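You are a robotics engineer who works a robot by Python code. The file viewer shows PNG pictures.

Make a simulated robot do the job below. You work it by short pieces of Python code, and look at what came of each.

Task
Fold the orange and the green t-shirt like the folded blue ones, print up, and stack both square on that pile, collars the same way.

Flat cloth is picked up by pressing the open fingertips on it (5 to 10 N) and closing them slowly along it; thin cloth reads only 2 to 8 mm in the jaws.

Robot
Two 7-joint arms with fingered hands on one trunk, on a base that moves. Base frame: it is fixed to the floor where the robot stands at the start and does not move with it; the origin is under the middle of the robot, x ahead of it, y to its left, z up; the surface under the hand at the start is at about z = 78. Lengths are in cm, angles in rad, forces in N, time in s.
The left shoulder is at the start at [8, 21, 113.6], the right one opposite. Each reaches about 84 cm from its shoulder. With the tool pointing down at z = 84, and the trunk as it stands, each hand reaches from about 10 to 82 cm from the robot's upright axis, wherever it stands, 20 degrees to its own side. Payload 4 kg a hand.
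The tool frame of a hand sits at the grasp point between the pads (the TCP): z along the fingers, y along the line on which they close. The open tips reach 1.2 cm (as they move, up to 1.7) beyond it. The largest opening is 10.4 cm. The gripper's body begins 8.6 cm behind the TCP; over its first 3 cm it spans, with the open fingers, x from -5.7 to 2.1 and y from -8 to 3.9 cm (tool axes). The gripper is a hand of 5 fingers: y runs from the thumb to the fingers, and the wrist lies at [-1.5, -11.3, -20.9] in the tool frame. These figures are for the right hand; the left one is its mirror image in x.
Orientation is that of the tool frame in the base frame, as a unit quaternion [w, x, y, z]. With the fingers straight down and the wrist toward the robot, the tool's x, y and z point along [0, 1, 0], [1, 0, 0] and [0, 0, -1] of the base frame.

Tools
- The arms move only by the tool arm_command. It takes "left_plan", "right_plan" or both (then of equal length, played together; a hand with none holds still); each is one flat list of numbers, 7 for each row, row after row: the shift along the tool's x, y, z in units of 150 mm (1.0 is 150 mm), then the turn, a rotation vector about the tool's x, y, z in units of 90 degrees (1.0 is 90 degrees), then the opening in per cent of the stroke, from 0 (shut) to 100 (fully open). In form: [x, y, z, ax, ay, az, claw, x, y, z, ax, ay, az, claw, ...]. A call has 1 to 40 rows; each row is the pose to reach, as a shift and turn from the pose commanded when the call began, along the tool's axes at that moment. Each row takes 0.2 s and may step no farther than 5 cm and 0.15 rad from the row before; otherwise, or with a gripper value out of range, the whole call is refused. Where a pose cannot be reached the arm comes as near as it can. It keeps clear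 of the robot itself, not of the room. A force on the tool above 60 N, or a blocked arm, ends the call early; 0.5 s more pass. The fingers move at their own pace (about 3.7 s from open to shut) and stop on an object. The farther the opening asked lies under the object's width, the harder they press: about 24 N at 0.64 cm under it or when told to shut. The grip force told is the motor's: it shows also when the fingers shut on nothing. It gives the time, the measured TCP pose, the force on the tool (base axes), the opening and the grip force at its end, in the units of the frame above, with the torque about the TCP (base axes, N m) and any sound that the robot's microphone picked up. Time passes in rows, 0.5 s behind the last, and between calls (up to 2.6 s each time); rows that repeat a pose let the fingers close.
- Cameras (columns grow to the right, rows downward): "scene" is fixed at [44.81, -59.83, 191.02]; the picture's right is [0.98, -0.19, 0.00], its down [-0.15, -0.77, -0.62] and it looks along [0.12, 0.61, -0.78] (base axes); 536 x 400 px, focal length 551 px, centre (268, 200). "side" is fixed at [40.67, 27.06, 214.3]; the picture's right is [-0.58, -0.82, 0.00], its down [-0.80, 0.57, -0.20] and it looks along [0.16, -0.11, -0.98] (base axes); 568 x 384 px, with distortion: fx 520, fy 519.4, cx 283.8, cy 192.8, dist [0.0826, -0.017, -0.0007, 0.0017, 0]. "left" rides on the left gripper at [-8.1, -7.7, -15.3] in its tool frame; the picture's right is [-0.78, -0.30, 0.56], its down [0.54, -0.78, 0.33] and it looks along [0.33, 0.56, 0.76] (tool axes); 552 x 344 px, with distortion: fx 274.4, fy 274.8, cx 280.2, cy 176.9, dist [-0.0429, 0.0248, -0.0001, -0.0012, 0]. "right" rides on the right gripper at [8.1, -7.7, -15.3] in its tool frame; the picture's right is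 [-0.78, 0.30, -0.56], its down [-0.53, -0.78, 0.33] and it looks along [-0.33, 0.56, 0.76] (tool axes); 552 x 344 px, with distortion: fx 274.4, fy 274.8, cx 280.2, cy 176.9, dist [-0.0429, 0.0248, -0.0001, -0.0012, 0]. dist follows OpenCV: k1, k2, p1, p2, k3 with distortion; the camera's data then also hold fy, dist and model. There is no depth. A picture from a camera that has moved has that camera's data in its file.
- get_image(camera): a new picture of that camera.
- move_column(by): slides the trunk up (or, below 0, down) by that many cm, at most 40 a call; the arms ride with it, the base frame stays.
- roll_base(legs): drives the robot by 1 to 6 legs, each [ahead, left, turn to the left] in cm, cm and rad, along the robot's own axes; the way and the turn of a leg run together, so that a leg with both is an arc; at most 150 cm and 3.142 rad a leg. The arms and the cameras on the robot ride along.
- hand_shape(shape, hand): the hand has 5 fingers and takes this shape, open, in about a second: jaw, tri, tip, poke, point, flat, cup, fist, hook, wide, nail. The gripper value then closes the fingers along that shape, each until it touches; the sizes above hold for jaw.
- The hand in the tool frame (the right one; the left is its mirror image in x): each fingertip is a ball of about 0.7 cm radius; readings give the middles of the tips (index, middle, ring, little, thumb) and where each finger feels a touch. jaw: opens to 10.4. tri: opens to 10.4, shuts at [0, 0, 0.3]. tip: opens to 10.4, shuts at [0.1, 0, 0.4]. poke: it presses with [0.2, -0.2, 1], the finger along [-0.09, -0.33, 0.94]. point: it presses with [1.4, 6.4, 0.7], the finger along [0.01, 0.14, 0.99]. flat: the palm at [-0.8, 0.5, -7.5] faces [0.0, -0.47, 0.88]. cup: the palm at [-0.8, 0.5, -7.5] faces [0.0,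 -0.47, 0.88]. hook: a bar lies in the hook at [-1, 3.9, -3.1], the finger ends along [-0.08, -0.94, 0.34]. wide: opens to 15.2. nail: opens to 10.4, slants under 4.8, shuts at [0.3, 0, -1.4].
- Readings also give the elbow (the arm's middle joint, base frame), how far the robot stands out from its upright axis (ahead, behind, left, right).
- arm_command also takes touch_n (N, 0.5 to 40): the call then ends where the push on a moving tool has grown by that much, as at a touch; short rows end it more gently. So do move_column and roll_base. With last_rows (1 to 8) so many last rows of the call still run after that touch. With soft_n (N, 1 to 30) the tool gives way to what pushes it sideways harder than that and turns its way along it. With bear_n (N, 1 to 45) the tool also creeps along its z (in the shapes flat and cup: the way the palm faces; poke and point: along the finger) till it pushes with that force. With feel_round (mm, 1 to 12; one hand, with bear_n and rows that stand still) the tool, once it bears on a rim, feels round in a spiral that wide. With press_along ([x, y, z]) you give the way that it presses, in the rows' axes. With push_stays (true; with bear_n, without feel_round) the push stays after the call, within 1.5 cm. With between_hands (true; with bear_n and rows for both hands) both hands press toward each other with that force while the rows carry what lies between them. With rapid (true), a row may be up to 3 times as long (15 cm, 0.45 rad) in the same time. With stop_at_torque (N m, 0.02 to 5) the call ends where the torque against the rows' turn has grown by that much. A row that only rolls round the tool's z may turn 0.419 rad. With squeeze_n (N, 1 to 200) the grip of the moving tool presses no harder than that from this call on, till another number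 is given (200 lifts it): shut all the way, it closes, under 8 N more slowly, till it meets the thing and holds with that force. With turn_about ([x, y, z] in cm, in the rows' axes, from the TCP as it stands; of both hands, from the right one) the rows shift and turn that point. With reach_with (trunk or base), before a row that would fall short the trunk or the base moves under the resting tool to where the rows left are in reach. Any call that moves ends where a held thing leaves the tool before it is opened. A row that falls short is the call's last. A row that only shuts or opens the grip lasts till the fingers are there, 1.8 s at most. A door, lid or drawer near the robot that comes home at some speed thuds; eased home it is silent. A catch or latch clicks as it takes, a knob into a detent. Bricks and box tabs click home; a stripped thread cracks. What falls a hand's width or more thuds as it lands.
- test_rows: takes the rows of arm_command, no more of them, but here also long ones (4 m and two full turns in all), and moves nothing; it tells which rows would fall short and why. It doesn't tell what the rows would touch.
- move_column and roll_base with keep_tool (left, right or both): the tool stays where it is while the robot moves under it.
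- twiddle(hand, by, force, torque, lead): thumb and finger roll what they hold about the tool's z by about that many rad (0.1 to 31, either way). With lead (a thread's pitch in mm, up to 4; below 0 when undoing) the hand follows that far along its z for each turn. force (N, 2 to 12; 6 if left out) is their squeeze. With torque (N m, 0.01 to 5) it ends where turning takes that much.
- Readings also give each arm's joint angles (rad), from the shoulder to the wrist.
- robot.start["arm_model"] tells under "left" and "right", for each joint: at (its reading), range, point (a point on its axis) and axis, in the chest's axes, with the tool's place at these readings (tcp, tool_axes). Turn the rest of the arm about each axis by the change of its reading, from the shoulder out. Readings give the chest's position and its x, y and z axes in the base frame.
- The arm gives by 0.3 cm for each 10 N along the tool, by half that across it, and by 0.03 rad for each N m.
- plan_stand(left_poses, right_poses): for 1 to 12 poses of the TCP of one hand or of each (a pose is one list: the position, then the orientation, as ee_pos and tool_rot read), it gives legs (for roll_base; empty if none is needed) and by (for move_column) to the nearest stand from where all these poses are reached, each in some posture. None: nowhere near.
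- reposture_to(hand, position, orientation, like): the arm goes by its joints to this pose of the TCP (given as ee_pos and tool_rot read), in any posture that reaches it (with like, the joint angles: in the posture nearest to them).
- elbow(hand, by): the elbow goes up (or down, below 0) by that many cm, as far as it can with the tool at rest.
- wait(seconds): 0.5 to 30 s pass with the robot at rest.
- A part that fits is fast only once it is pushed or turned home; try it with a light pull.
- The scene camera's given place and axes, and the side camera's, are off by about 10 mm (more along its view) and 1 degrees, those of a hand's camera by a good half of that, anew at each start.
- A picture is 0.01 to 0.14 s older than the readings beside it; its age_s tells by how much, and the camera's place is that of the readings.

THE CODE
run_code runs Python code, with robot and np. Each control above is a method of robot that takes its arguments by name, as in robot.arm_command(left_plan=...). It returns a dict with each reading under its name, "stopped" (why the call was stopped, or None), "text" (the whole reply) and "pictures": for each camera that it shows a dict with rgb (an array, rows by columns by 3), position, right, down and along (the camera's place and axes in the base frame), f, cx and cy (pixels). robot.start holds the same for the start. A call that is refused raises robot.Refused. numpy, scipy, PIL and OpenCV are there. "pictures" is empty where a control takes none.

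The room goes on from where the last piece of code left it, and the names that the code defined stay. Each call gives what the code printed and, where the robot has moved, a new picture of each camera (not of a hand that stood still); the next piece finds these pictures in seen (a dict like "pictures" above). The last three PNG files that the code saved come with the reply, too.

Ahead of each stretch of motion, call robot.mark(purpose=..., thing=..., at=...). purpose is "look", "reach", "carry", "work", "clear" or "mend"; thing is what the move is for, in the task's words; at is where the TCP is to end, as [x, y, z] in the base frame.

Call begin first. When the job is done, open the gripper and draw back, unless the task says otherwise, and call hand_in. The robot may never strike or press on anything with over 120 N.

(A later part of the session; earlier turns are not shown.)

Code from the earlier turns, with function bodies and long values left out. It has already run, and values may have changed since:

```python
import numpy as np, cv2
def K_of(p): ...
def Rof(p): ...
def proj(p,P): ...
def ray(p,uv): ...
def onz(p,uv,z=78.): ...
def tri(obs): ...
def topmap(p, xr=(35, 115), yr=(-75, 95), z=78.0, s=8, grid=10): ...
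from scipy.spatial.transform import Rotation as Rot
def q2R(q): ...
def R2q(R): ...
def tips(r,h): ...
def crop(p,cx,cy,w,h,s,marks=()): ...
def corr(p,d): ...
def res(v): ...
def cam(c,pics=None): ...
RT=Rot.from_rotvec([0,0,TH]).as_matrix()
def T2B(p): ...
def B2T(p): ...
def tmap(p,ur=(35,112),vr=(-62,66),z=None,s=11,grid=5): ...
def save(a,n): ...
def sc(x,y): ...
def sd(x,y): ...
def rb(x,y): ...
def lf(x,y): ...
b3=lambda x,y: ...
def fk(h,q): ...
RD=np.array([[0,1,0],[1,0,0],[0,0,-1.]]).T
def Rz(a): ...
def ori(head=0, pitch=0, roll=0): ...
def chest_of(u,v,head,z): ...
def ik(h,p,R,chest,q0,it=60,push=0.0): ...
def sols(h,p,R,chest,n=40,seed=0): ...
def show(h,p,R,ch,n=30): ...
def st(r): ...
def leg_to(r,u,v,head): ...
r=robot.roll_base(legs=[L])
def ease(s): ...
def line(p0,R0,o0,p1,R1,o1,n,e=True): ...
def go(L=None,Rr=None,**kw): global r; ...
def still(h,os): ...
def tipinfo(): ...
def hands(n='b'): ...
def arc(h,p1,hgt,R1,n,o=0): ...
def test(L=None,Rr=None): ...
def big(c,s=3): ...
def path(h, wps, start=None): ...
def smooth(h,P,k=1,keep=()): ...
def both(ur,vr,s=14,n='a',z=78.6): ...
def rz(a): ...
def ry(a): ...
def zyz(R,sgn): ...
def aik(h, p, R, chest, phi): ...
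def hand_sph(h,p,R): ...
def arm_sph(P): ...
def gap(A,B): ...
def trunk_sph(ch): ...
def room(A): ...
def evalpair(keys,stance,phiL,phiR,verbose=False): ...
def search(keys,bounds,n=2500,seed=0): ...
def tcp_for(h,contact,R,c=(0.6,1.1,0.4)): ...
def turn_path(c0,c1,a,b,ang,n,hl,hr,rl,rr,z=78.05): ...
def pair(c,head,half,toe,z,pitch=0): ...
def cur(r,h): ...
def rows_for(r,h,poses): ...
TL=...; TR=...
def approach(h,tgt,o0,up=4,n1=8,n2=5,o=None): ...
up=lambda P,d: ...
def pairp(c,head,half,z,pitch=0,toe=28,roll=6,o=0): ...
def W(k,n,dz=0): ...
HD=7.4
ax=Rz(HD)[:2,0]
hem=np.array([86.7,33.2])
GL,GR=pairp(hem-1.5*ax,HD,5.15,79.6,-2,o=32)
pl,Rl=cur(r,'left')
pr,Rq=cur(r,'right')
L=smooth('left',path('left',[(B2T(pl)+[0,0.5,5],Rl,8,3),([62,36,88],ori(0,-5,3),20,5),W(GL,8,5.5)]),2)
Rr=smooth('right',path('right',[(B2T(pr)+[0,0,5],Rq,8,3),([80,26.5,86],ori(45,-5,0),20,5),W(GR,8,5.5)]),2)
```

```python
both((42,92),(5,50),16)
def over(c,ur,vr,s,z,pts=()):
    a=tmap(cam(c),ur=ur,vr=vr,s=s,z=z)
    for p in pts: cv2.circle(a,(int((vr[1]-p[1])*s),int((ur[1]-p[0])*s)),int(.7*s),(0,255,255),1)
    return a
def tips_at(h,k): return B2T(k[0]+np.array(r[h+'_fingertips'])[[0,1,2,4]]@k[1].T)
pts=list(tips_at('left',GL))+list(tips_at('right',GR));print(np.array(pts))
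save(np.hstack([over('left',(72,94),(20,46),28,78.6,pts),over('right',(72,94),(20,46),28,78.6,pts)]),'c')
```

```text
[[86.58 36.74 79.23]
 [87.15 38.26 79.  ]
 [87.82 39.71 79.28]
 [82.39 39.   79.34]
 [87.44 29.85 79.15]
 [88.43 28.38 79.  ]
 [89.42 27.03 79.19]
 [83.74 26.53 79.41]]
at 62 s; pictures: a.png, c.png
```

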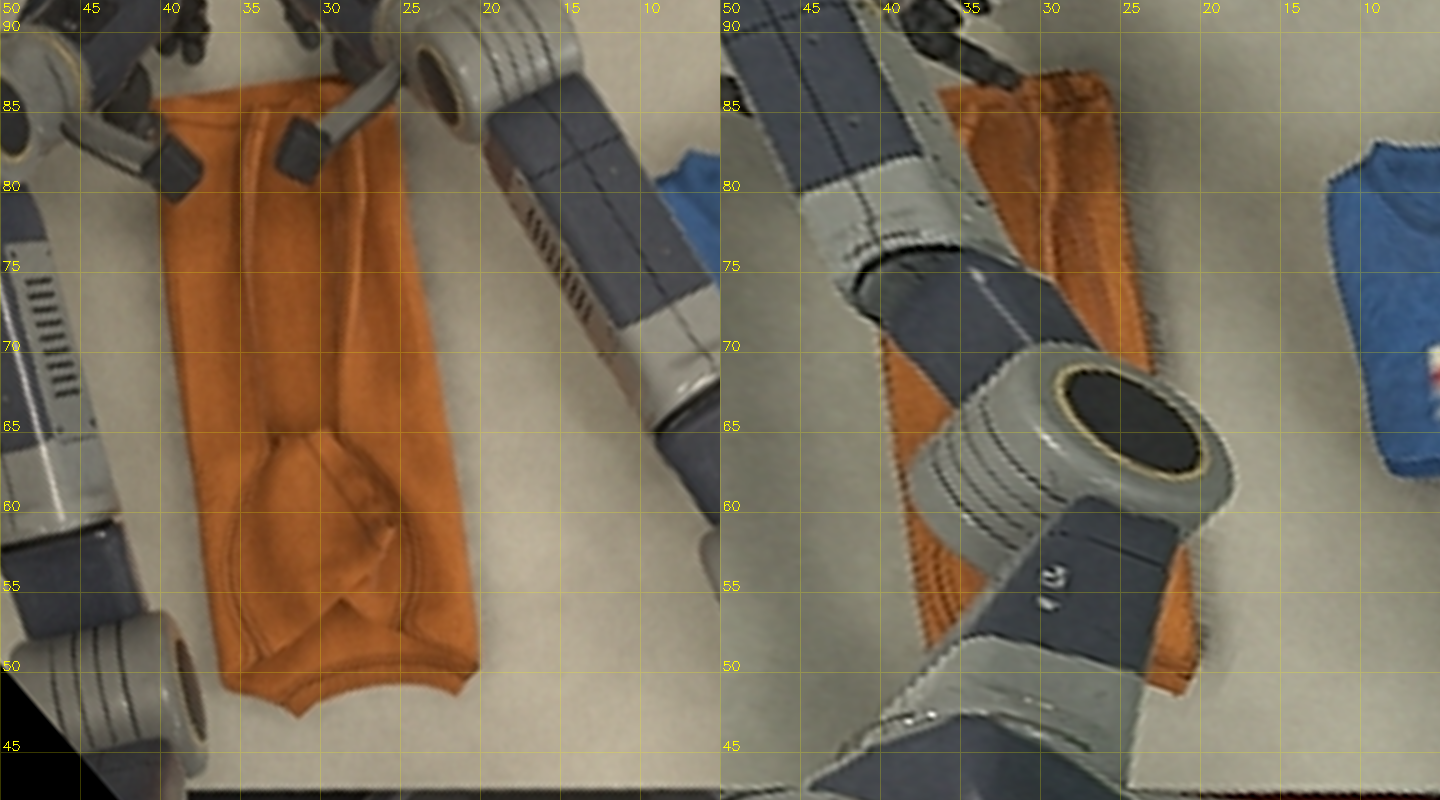

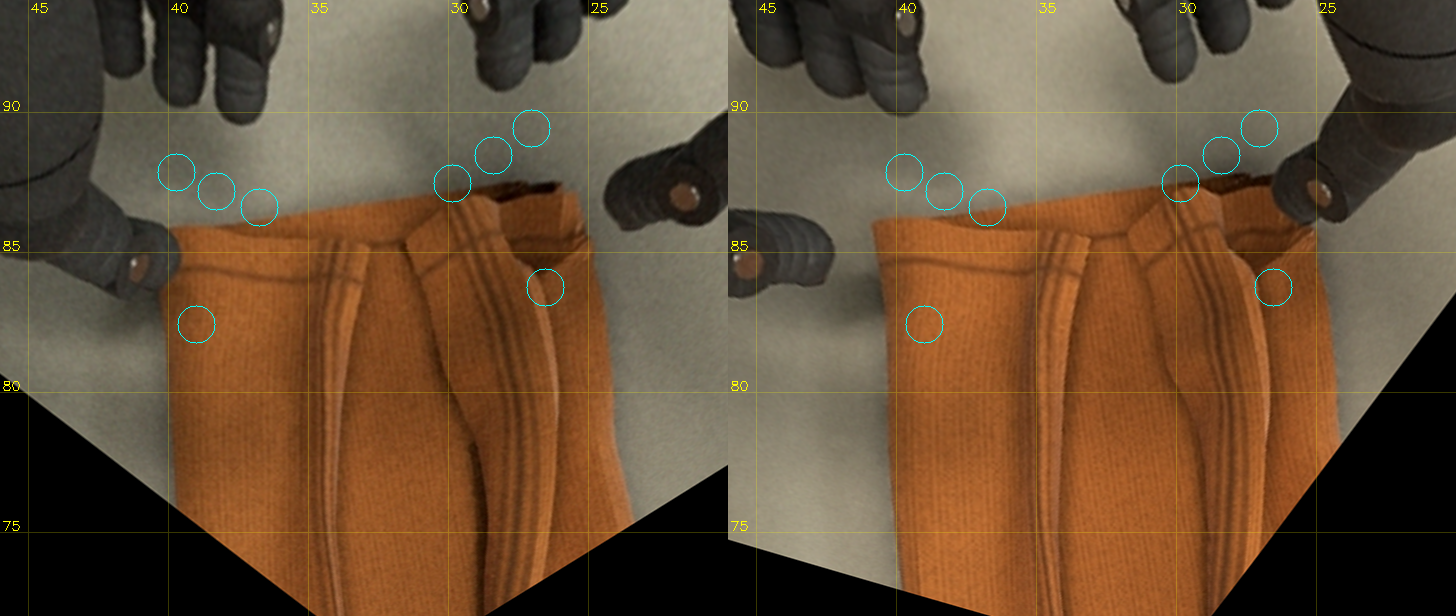

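```python
def down_to(h,k,n=6): return line(*cur(r,h),k[2],k[0],k[1],k[2],n)
def pinch_rows(h,o,shift,wait=4,extra=3):
    # shift: cm along the tool's y over the whole closing (+: fingers stay, -: thumb stays)
    p,R=cur(r,h);d=R[:,1].copy();d[2]=0;d/=np.linalg.norm(d)
    os=list(np.arange(o-4,3,-4))+[0];out=[(p,R,o)]*wait
    for x in os: out.append((p+d*shift*min(1,(o-x)/(o-6)),R,x))
    return out+[out[-1]]*extra
go(down_to('left',GL),down_to('right',GR));st(r)
go(pinch_rows('left',32,-1.3),pinch_rows('right',32,-1.3),bear_n=7,squeeze_n=10);st(r);tipinfo()
```

```text
stopped: None t 64.3
left [84.51 38.09 79.55] head/pitch/roll [-20.8  -2.   -7. ] open 3.36 grip 0.0 F [-1.2 -0.7  0.8] elbow [46. 39. 99.] q [ 0.22  0.66  0.    0.91  0.46 -1.13 -0.65]
right [85.73 27.91 79.67] head/pitch/roll [35.5 -2.   6.7] open 3.41 grip 0.0 F [-0.6 -2.5  0.6] elbow [ 54.   4. 108.] q [-0.46  1.11 -0.24  0.14  0.49 -0.66 -0.24]
base [22.06 14.17] 0.3 chest z 123.59
stopped: None t 67.8
left [83.4  38.46 79.15] head/pitch/roll [-20.8  -1.3  -6.8] open 1.34 grip 10.4 F [ 1.5 -1.7  8. ] elbow [45. 39. 98.] q [ 0.23  0.62  0.01  0.95  0.47 -1.13 -0.67]
right [84.73 27.34 79.13] head/pitch/roll [35.5 -1.3  6.7] open 1.15 grip 10.2 F [ 0.6 -0.5  7.6] elbow [ 53.   3. 106.] q [-0.43  1.01 -0.26  0.3   0.46 -0.7  -0.2 ]
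base [22.06 14.17] 0.3 chest z 123.6
left tips [[-0.61, 1.07, 0.3], [1.04, 1.19, 0.24], [2.72, 0.88, 0.04], [4.29, 1.08, -1.22], [-0.09, -0.59, -0.04]] {'left_touch': [None, [1.51, 0.97, 0.84], None, None, None]}
right tips [[0.65, 1.16, 0.2], [-1.04, 0.85, 0.2], [-2.76, 0.81, 0.0], [-4.26, 1.02, -1.12], [0.11, -0.48, -0.01]] {'right_touch': [None, [-1.46, 0.56, 1.0], None, None, None]}
at 68 s; pictures: scene, right, left, side
```

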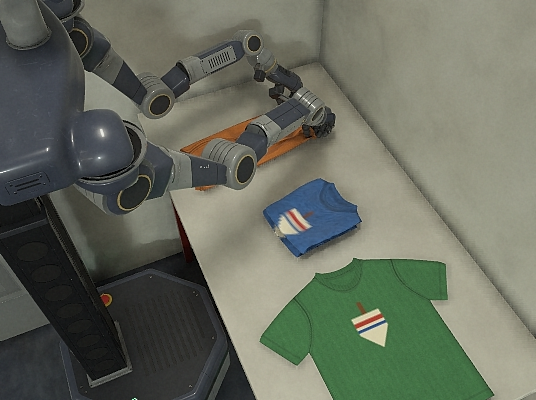

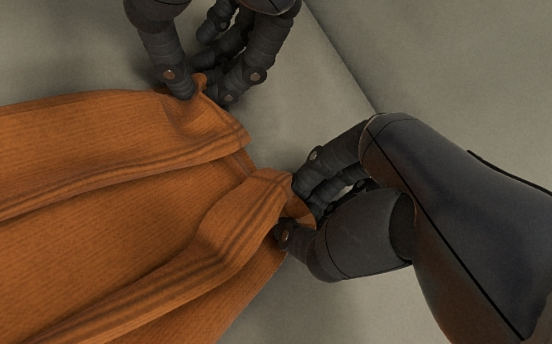

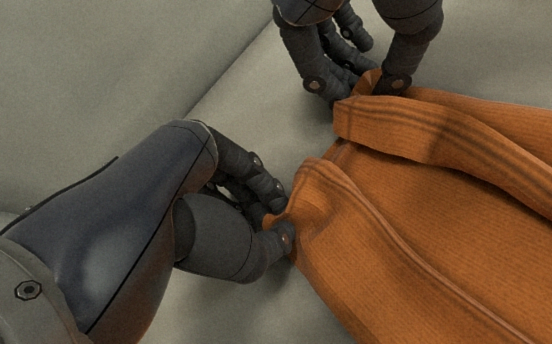

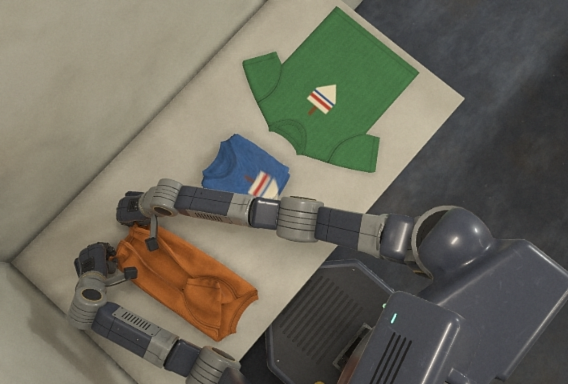

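```python
save(np.hstack([tmap(cam('side'),ur=(42,92),vr=(10,48),s=16,z=78.6),cv2.resize(crop(seen['right'],240,150,200,200,4),(800,800))]),'a')
def tk(k): return (B2T(k[0]),k[1])
for pit in(0,15):
  keys=[tuple(map(tk,pairp(c,HD,5.6,z,p))) for c,z,p in[((67,30.7),94,pit/2),((52,28.7),82.5,pit)]]
  for a,b in[(0,10),(5,30)]: print(evalpair(keys,(22.06,14.17,.3,123.6),a,b,True))
```

```text
origin 140 50 scale 4
mL0.26 mR0.53 arms9.6 hands1.6 room6.6 table6.0 trunk6.6 [ 0.3   0.28 -0.    1.97  0.46 -1.74 -0.43] [36. 37. 94.] [-0.39  0.56 -0.32  1.6   0.19 -1.48  0.19] [43. -2. 97.]
mL0.40 mR0.71 arms8.7 hands1.6 room8.6 table5.8 trunk-2.9 [ 0.48 -0.49  0.    2.16  0.55 -1.32 -0.86] [16. 28. 98.] [ 0.81  0.14 -1.83  1.85 -0.06 -1.19  0.49] [ 32. -12.  94.]
-2.9016694989891647
mL0.30 mR0.60 arms10.0 hands1.6 room6.6 table6.1 trunk7.9 [ 0.55  0.29 -0.29  1.97  0.52 -1.71 -0.36] [35. 39. 94.] [-0.04  0.7  -0.86  1.6   0.4  -1.4   0.43] [ 48.  -8. 100.]
mL0.40 mR0.71 arms9.2 hands1.6 room8.6 table8.1 trunk-1.8 [ 0.32 -0.49  0.1   2.16  0.57 -1.28 -0.79] [15. 30. 98.] [ 0.56  0.41 -1.8   1.85  0.04 -1.2   0.79] [ 40. -15.  96.]
-1.7614552246838606
mL0.41 mR0.64 arms9.6 hands1.6 room7.0 table5.5 trunk5.8 [ 0.31  0.17 -0.    2.05  0.48 -1.6  -0.5 ] [33. 36. 94.] [-0.38  0.48 -0.37  1.68  0.09 -1.37  0.19] [41. -3. 96.]
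mL0.42 mR0.08 arms7.8 hands1.6 room9.3 table6.4 trunk-7.0 [ 0.68 -0.7   0.    2.15  0.84 -1.09 -1.33] [ 14.  22. 102.] [-1.78 -0.22  0.6   1.87 -0.43 -0.99  0.72] [ 31. -15.  95.]
-7.008771920504354
mL0.44 mR0.69 arms10.0 hands1.6 room7.0 table5.6 trunk6.6 [ 0.72  0.19 -0.44  2.05  0.53 -1.56 -0.44] [32. 38. 94.] [ 0.01  0.64 -0.94  1.68  0.27 -1.32  0.45] [47. -9. 99.]
mL0.42 mR0.42 arms8.6 hands1.6 room9.3 table8.5 trunk-5.8 [ 0.56 -0.7   0.05  2.15  0.85 -1.03 -1.27] [ 12.  24. 102.] [ 0.73  0.43 -2.15  1.87 -0.37 -1.1   1.02] [ 39. -17.  97.]
-5.796120402756743
at 68 s; pictures: a.png
```

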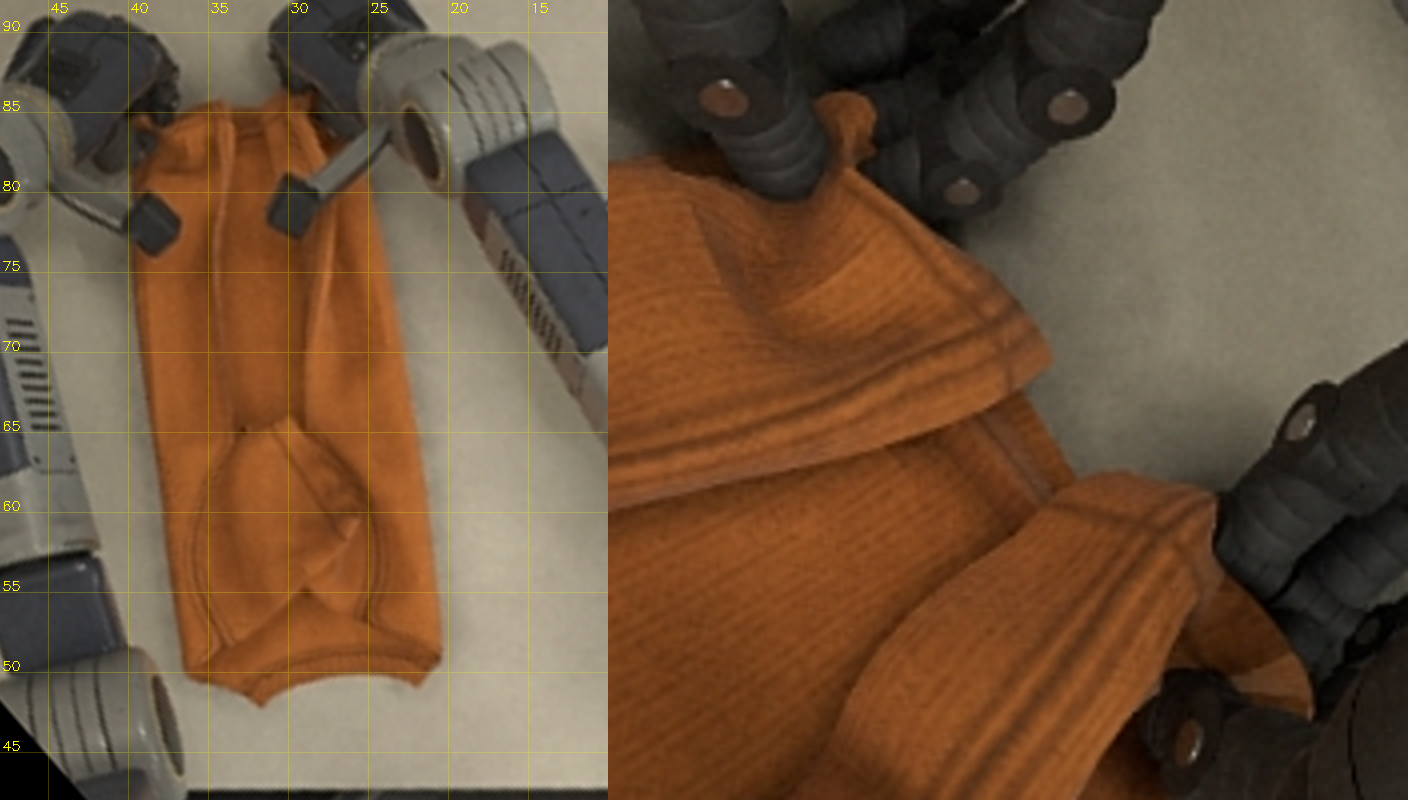

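```python
EL,ER=pairp((53.2,28.7),HD,5.65,82.0,8)
L=arc('left',B2T(EL[0]),12,EL[1],22);Rr=arc('right',B2T(ER[0]),12,ER[1],22)
if test(L,Rr):
    robot.mark(purpose='work',thing='orange t-shirt',at=list(EL[0]))
    go(L,Rr);st(r)
```

```text
every row is in reach
stopped: None t 73.7
left [52.35 34.3  82.33] head/pitch/roll [-20.9   6.7  -2.4] open 0.34 grip 4.7 F [ 0.9 -0.3  1.6] elbow [ 13.  29. 100.] q [ 0.34 -0.58  0.11  2.15  0.68 -1.1  -0.94]
right [53.79 22.96 82.01] head/pitch/roll [35.7  6.3  2.2] open 0.24 grip 4.6 F [-1.   0.7  0.5] elbow [ 26. -10.  94.] q [-0.44 -0.1  -0.48  1.85 -0.25 -1.02  0.34]
base [22.06 14.17] 0.3 chest z 123.6
at 74 s; pictures: scene, right, left, side
```

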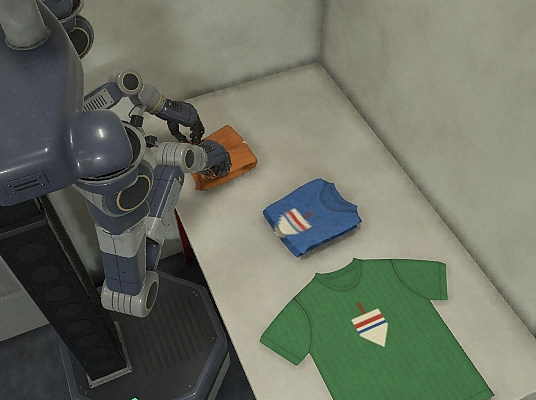

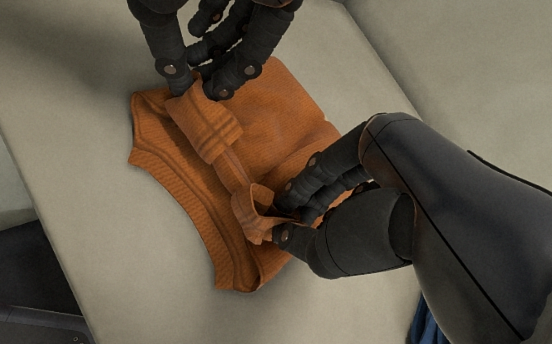

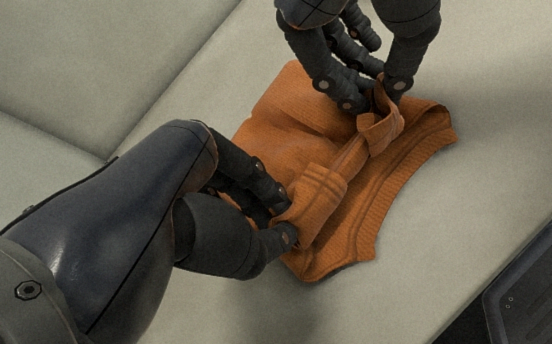

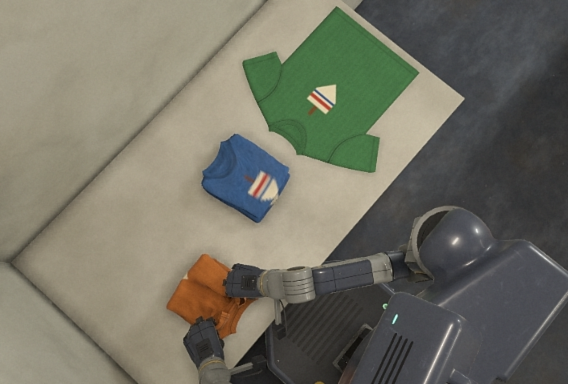

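```python
both((40,76),(10,46),20,z=79);save(np.hstack([big('left',1.5),big('right',1.5)]),'c')
save(np.hstack([over('left',(42,74),(14,42),24,79),over('right',(42,74),(14,42),24,79)]),'b')
```

```text
at 74 s; pictures: a.png, c.png, b.png
```

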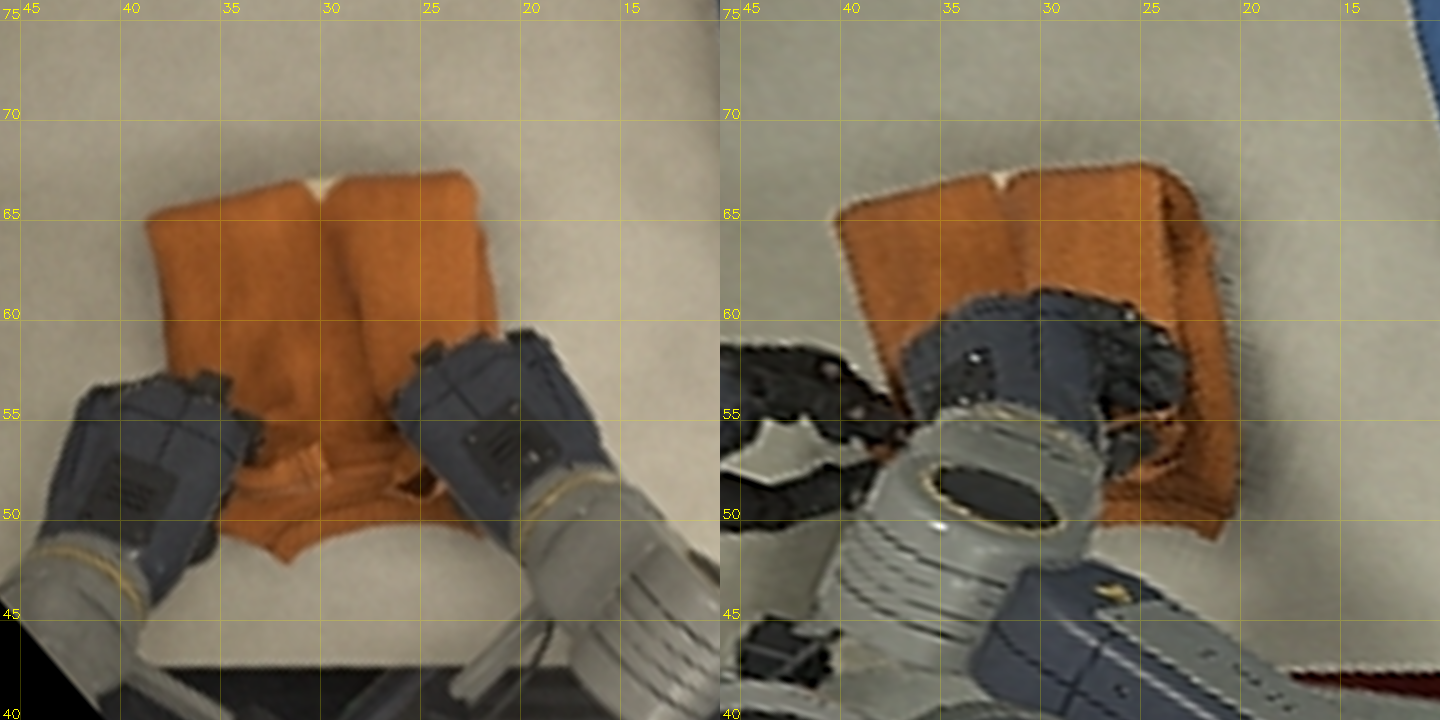

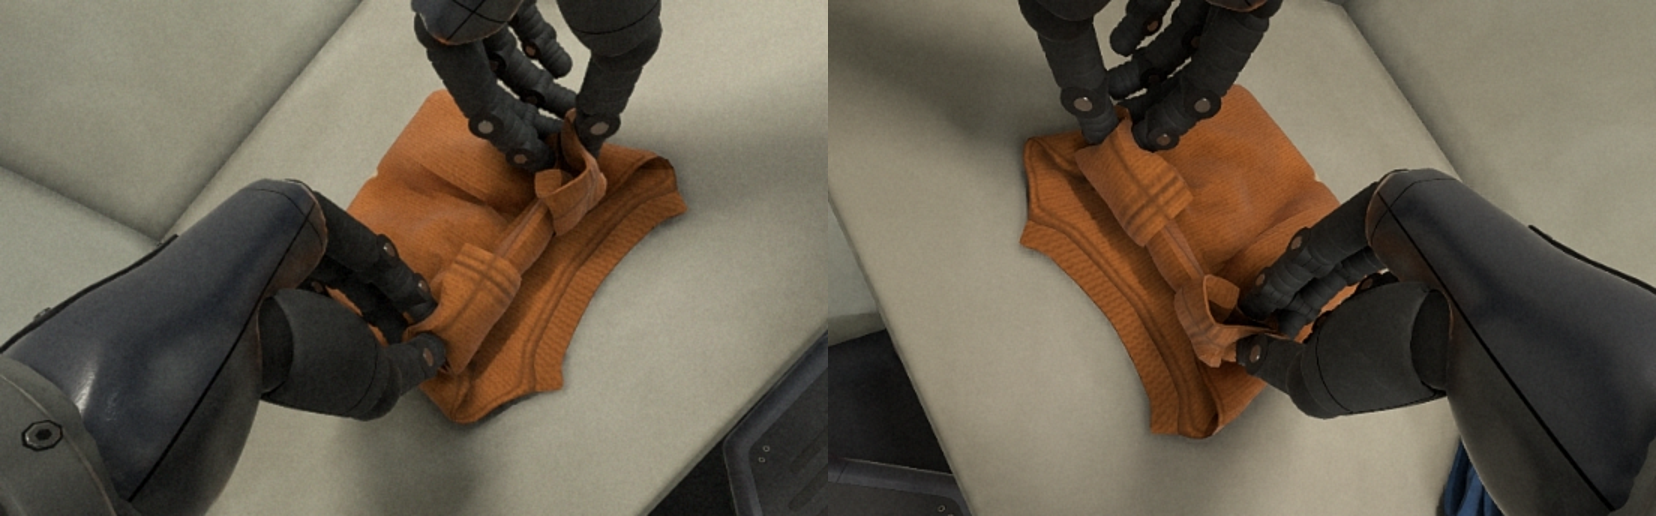

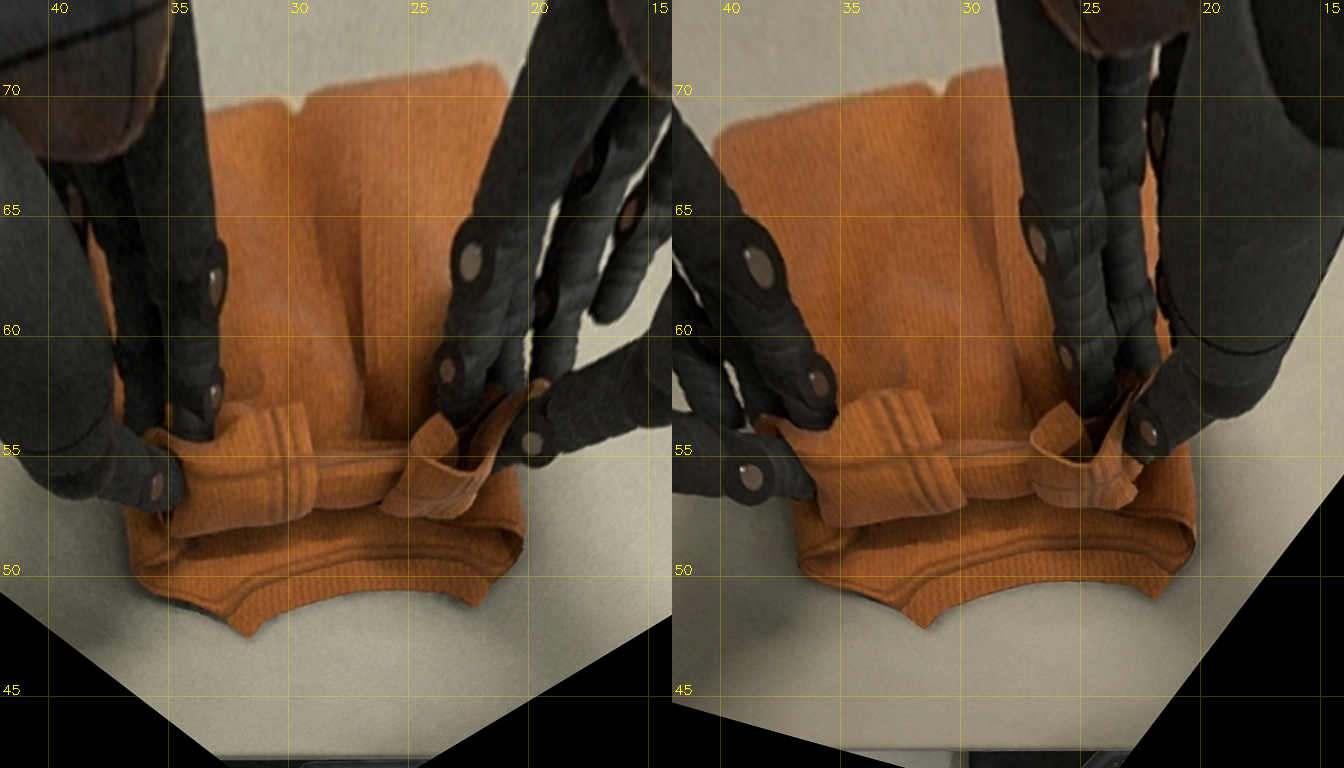

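```python
a1=pairp((51.7,28.5),HD,6.2,82.0,0,o=32);a2=pairp((48.0,28.0),HD,6.2,81.5,-4,o=32);a3=pairp((48.0,28.0),HD,6.0,86.5,-4,o=32);a4=pairp((62,29.8),HD,5.8,88,-2,o=40)
PP=[]
for i,h in enumerate(('left','right')):
    PP.append(smooth(h,path(h,[W(a1[i],6),W(a2[i],5),W(a3[i],3),W(a4[i],7)],start=(*cur(r,h),5))))
if test(*PP):
    robot.mark(purpose='work',thing='orange t-shirt',at=list(a4[0][0]))
    go(*PP);st(r)
```

```text
every row is in reach
stopped: None t 78.4
left [61.27 35.61 88.  ] head/pitch/roll [-20.7  -2.2  -6.8] open 4.06 grip 0.0 F [-0.6 -0.2  1.8] elbow [28. 34. 94.] q [ 0.24  0.01  0.09  2.04  0.46 -1.61 -0.54]
right [62.75 24.05 88.01] head/pitch/roll [35.5 -1.4  7.1] open 4.08 grip 0.0 F [-0.9 -1.4  0.4] elbow [38. -5. 95.] q [-0.35  0.33 -0.41  1.7   0.13 -1.37  0.23]
base [22.06 14.17] 0.3 chest z 123.59
at 78 s; pictures: scene, right, left, side
```

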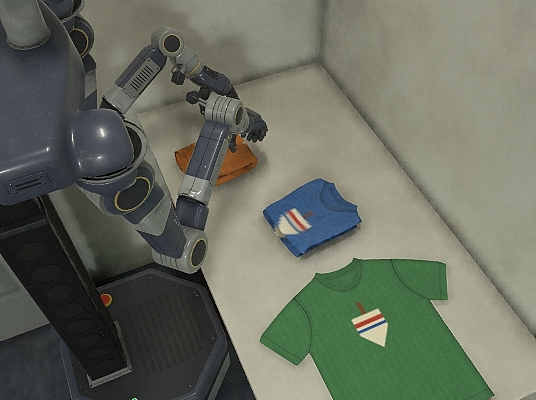

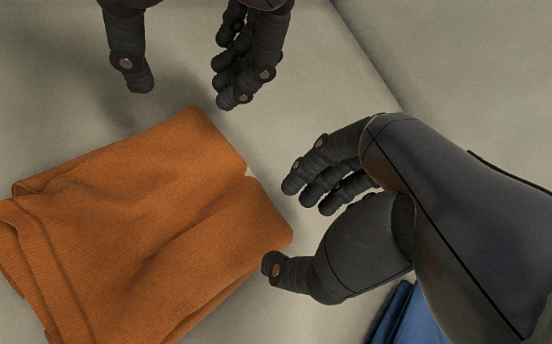

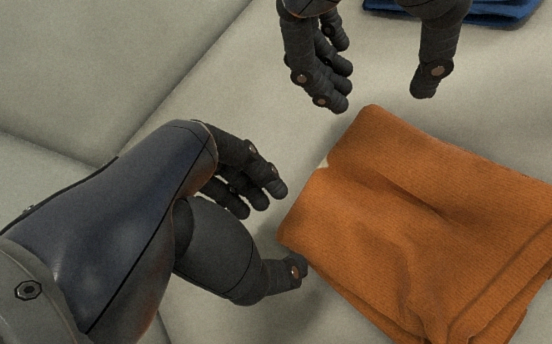

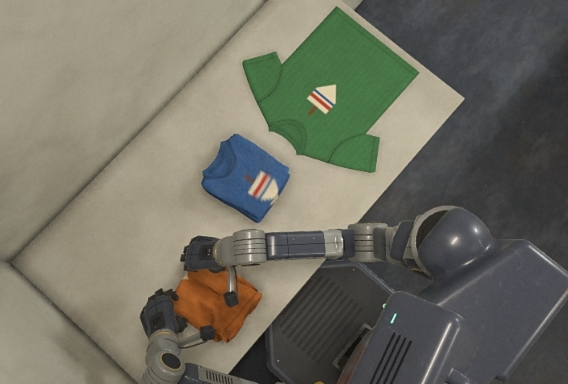

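```python
both((40,76),(10,46),20,z=79.5);save(np.hstack([big('left',1.5),big('right',1.5)]),'c')
save(np.hstack([over('left',(46,76),(14,44),24,80.3),over('right',(46,76),(14,44),24,80.3)]),'b')
```

```text
at 78 s; pictures: a.png, c.png, b.png
```

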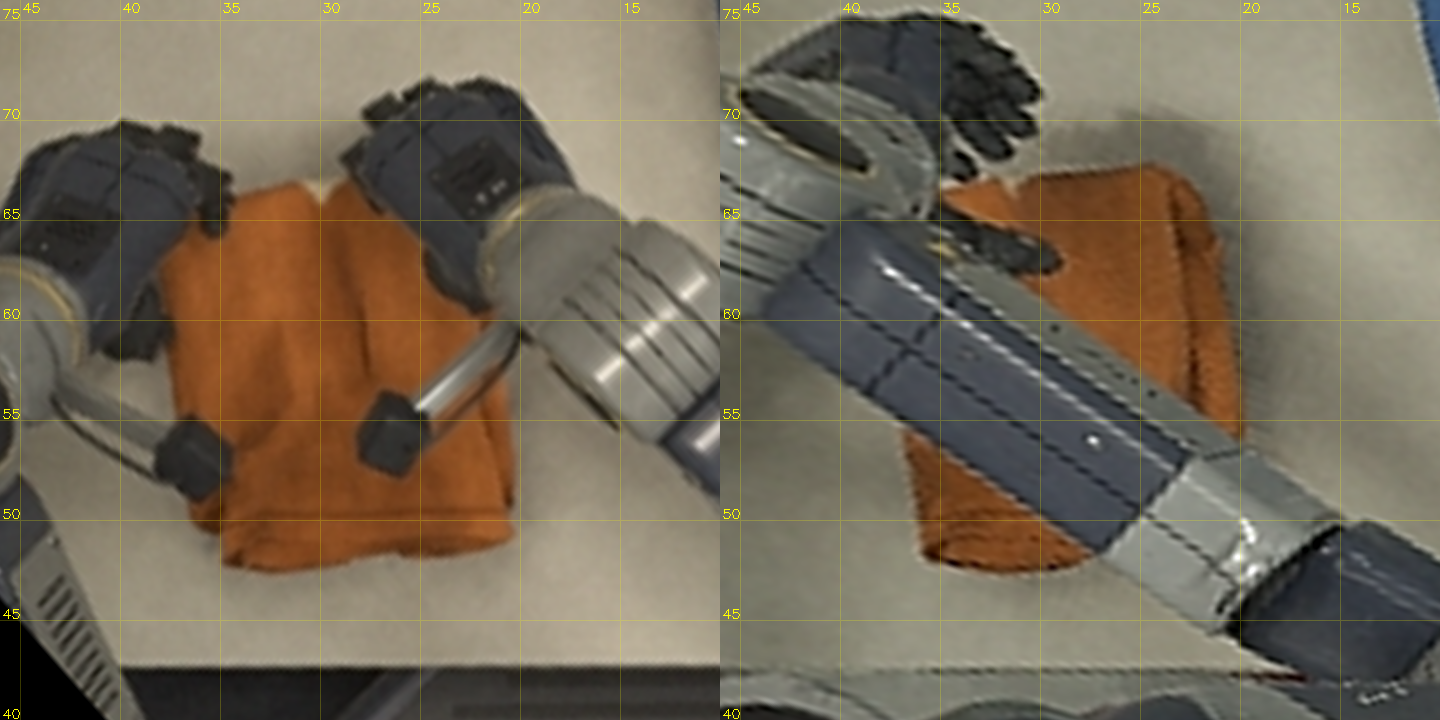

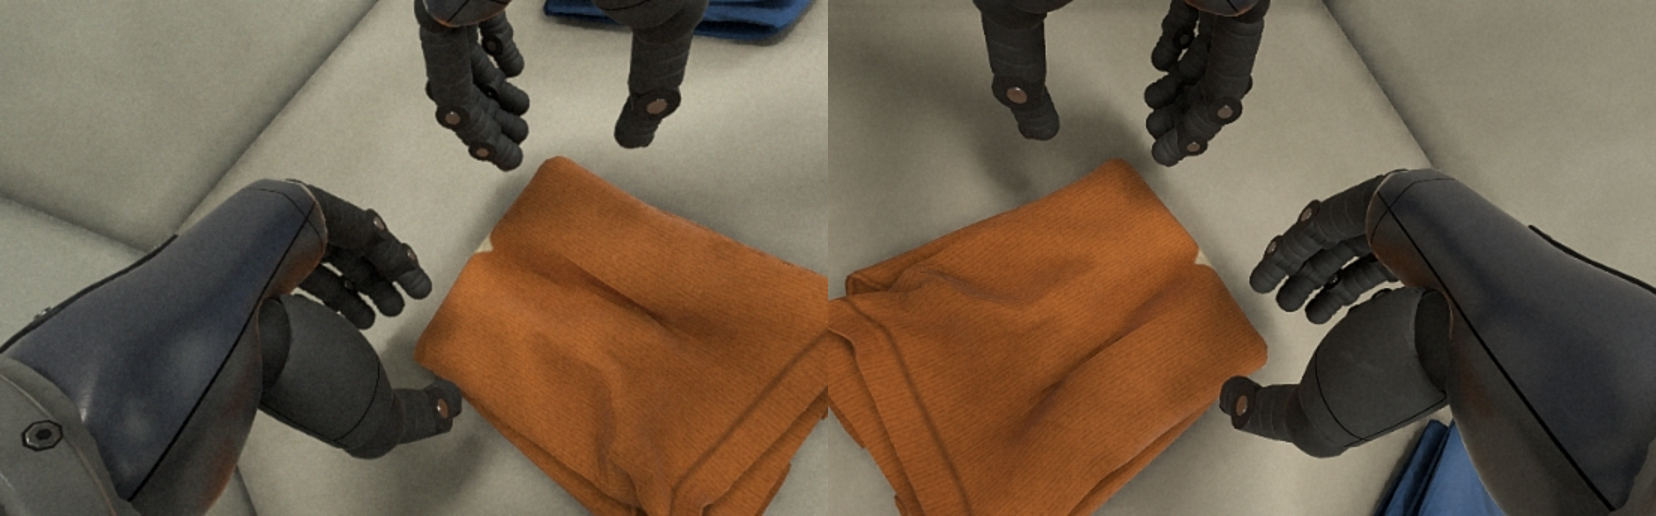

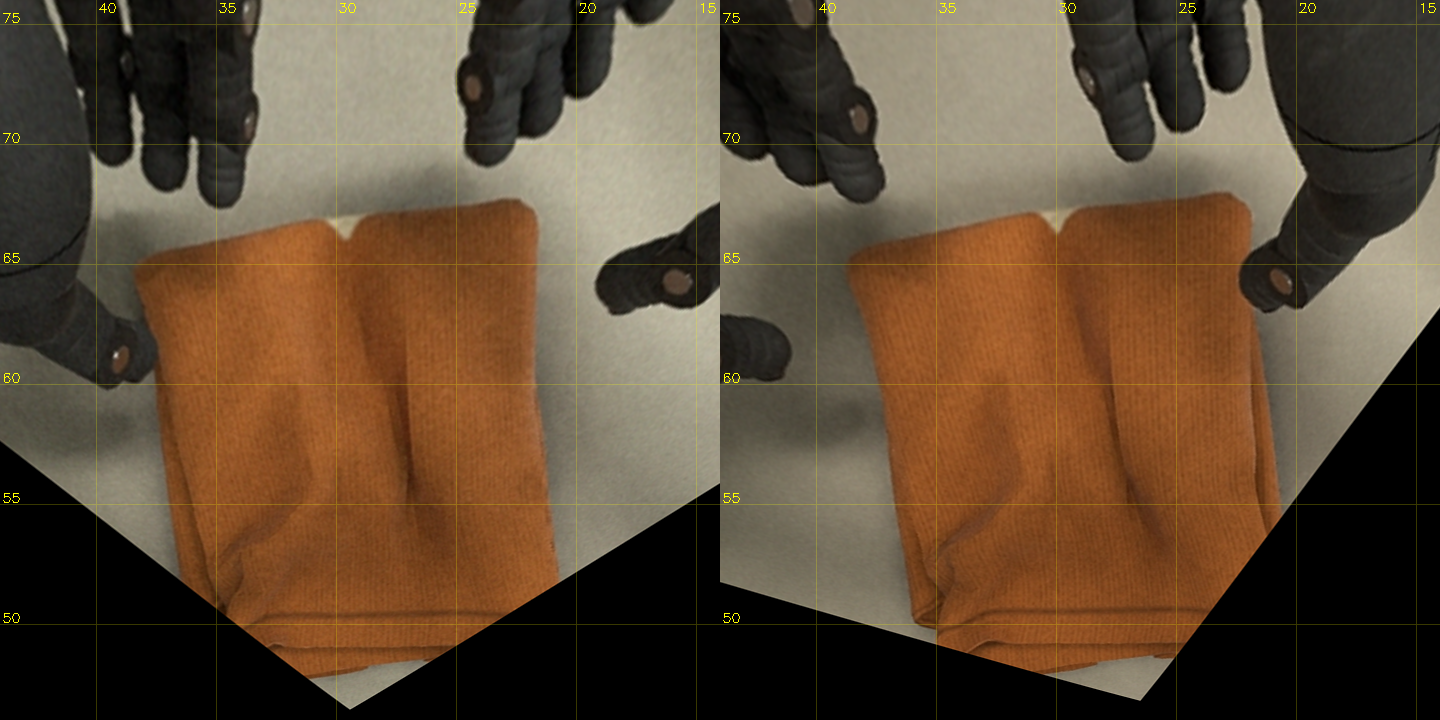

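```python
HD=8;ax=Rz(HD)[:2,0];apx=np.array([66.45,30.2])
GL,GR=pairp(apx-1.1*ax,HD,5.4,79.7,-4,o=37)
print(tips_at('left',GL),tips_at('right',GR))
L=approach('left',GL,39,up=4,n1=4,n2=6);Rr=approach('right',GR,39,up=4,n1=4,n2=6)
if test(L,Rr):
    robot.mark(purpose='reach',thing='orange t-shirt',at=list(GL[0]))
    go(L,Rr);st(r)
    go(pinch_rows('left',37,-1.2),pinch_rows('right',37,-1.2),bear_n=7,squeeze_n=12);st(r);tipinfo()
```

```text
[[66.85 33.85 79.2 ]
 [67.46 35.47 79.  ]
 [68.13 37.02 79.06]
 [61.77 36.27 79.61]] [[67.95 26.86 79.26]
 [68.99 25.4  78.99]
 [69.92 24.07 79.22]
 [63.81 23.09 79.65]]
every row is in reach
stopped: None t 80.7
left [64.69 35.4  79.79] head/pitch/roll [-19.9  -3.5  -7.8] open 3.86 grip 0.0 F [-0.1 -2.   4.5] elbow [29. 35. 94.] q [ 0.21  0.02  0.07  1.74  0.44 -1.34 -0.59]
right [66.16 24.7  79.81] head/pitch/roll [35.7 -3.7  7.9] open 3.96 grip 0.1 F [-1.5 -0.9  1.4] elbow [39. -5. 95.] q [-0.35  0.36 -0.39  1.38  0.19 -1.12  0.15]
base [22.06 14.17] 0.3 chest z 123.61
stopped: None t 84.3
left [63.63 35.67 79.53] head/pitch/roll [-19.9  -3.1  -7.8] open 1.8 grip 12.4 F [ 1.  -4.   7.8] elbow [28. 34. 94.] q [ 0.22 -0.02  0.08  1.76  0.46 -1.34 -0.62]
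right [65.25 24.14 79.5 ] head/pitch/roll [35.7 -3.2  8. ] open 1.32 grip 12.3 F [-0.   2.2  7.4] elbow [38. -5. 94.] q [-0.34  0.32 -0.39  1.42  0.18 -1.11  0.14]
base [22.06 14.17] 0.3 chest z 123.6
left tips [[-0.46, 1.45, 0.32], [1.1, 1.5, 0.26], [2.79, 1.2, 0.11], [4.29, 1.44, -1.18], [-0.14, -0.64, -0.03]] {}
right tips [[0.61, 1.34, 0.37], [-1.08, 1.34, 0.44], [-2.74, 0.91, -0.07], [-4.35, 1.03, -1.17], [0.19, -0.55, 0.16]] {}
at 84 s; pictures: scene, right, left, side
```

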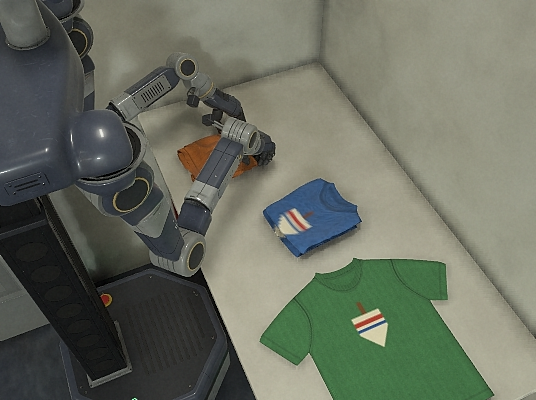

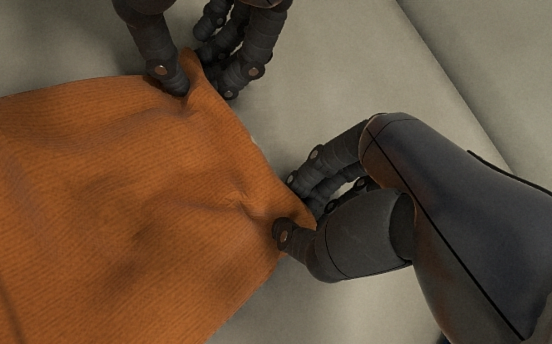

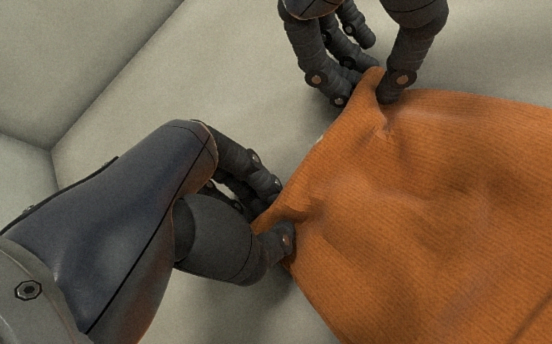

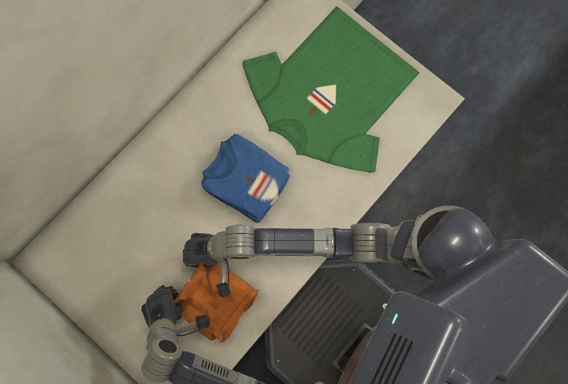

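```python
def pairpath(keys,k=2,start=None):
    PP=[]
    for i,h in enumerate(('left','right')):
        PP.append(smooth(h,path(h,[W(kk[i],n) for kk,n in keys],start=start and (*cur(r,h),start)),k))
    return PP
PH=9.3;pax=Rz(PH)[:2,0];pfold=np.array([63.8,-0.65])
hs=5.8
keys=[(pairp((64.6,29.9),8,hs,82,-2),3),(pairp((68,30.3),8,hs,91,4),6),(pairp((75,28),8.5,hs,100,10),7),(pairp((84,15),9,hs,101.5,12),8),(pairp(pfold+26*pax,PH,hs,101,12),8)]
PP=pairpath(keys)
print(evalpair([tuple(map(tk,k)) for k,n in keys],(22.06,14.17,.3,123.6),3,12,True))
if test(*PP):
    robot.mark(purpose='carry',thing='orange t-shirt',at=list(keys[-1][0][0][0]))
    go(*PP);st(r)
```

```text
mL0.60 mR0.85 arms10.3 hands2.0 room7.2 table5.4 trunk4.2 [-1.26 -0.04  1.53  1.82  0.47 -1.36 -0.56] [27. 36. 94.] [-0.21  0.35 -0.55  1.48  0.19 -1.15  0.19] [39. -6. 95.]
mL0.47 mR0.69 arms10.4 hands2.0 room7.1 table5.5 trunk6.2 [ 0.53  0.18 -0.27  1.94  0.48 -1.53 -0.46] [32. 37. 94.] [-0.29  0.49 -0.44  1.58  0.18 -1.31  0.17] [42. -4. 96.]
mL0.39 mR0.60 arms10.9 hands2.0 room9.8 table8.0 trunk8.6 [ 0.25  0.49 -0.11  1.87  0.41 -1.62 -0.3 ] [42. 39. 96.] [-0.26  0.71 -0.32  1.53  0.26 -1.4   0.03] [ 48.  -3. 100.]
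mL0.59 mR0.65 arms11.6 hands2.0 room14.9 table11.6 trunk9.3 [-0.15  0.72 -0.08  1.52  0.15 -1.42 -0.07] [ 48.  33. 100.] [ 0.05  0.84 -0.28  1.34  0.53 -1.36 -0.32] [ 51.  -8. 102.]
mL0.80 mR0.69 arms10.3 hands2.0 room14.9 table16.2 trunk8.8 [-0.38  0.95 -0.06  1.08 -0.02 -1.2   0.1 ] [ 51.  27. 104.] [ 0.25  0.98 -0.25  1.04  0.72 -1.32 -0.62] [ 53. -13. 105.]
4.167976806860061
every row is in reach
stopped: None t 91.9
left [ 88.44   9.33 101.1 ] head/pitch/roll [-19.1  10.4  -0.4] open 0.84 grip 11.6 F [ 0.2 -2.7  0. ] elbow [ 52.  28. 104.] q [-0.32  0.94 -0.17  1.13  0.04 -1.23  0.15]
right [ 90.4   -2.12 100.94] head/pitch/roll [38.2 10.1  0.3] open 1.1 grip 12.3 F [-1.   2.1 -1.4] elbow [ 53. -11. 105.] q [ 0.17  0.96 -0.11  1.07  0.62 -1.38 -0.65]
base [22.06 14.17] 0.3 chest z 123.59
at 92 s; pictures: scene, right, left, side
```

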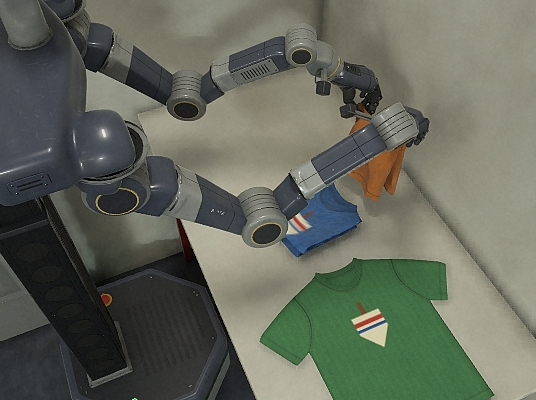

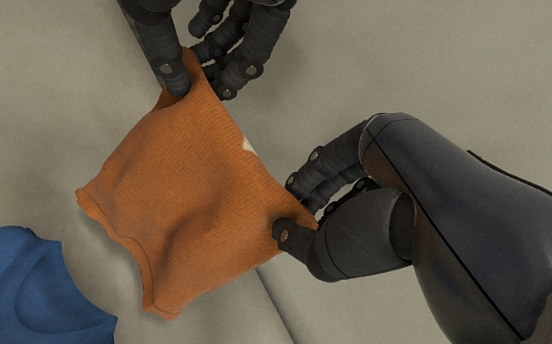

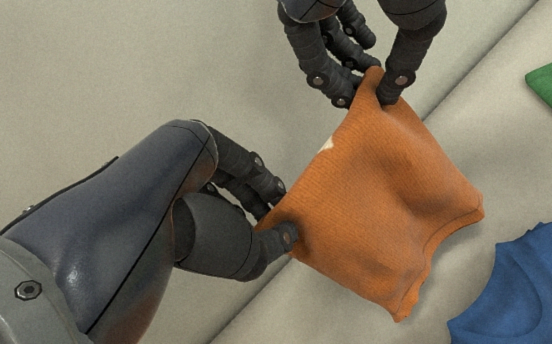

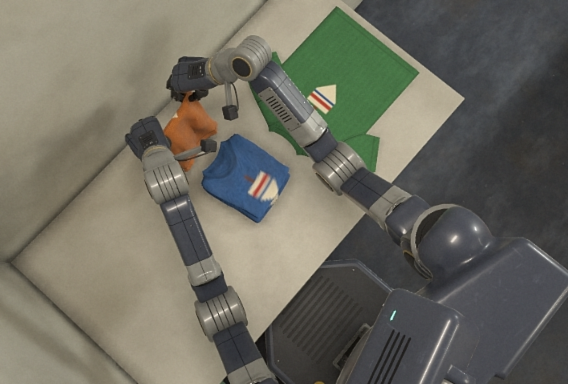

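```python
for n,o in dict(hemL=[('left',(398,322)),('right',(76,196))],hemR=[('left',(484,216)),('right',(170,318))]).items():
    X,e=tri([(cam(c),uv) for c,uv in o]);print(n,B2T(X),e)
save(np.hstack([crop(seen['scene'],375,160,110,120,7),crop(seen['side'],195,135,110,120,7)]),'a')
save(np.hstack([crop(seen['left'],380,200,260,270,3),crop(seen['right'],190,190,260,270,3)]),'b')
```

```text
hemL [83.78 10.13 84.26] [array([-0.5, -0.4]), array([-0.6,  0.3])]
hemR [88.08 -5.   77.76] [array([-7.2, -5.8]), array([-8.3,  4.4])]
origin 320 100 scale 7
origin 140 75 scale 7
origin 250 65 scale 3
origin 60 55 scale 3
at 92 s; pictures: a.png, b.png
```

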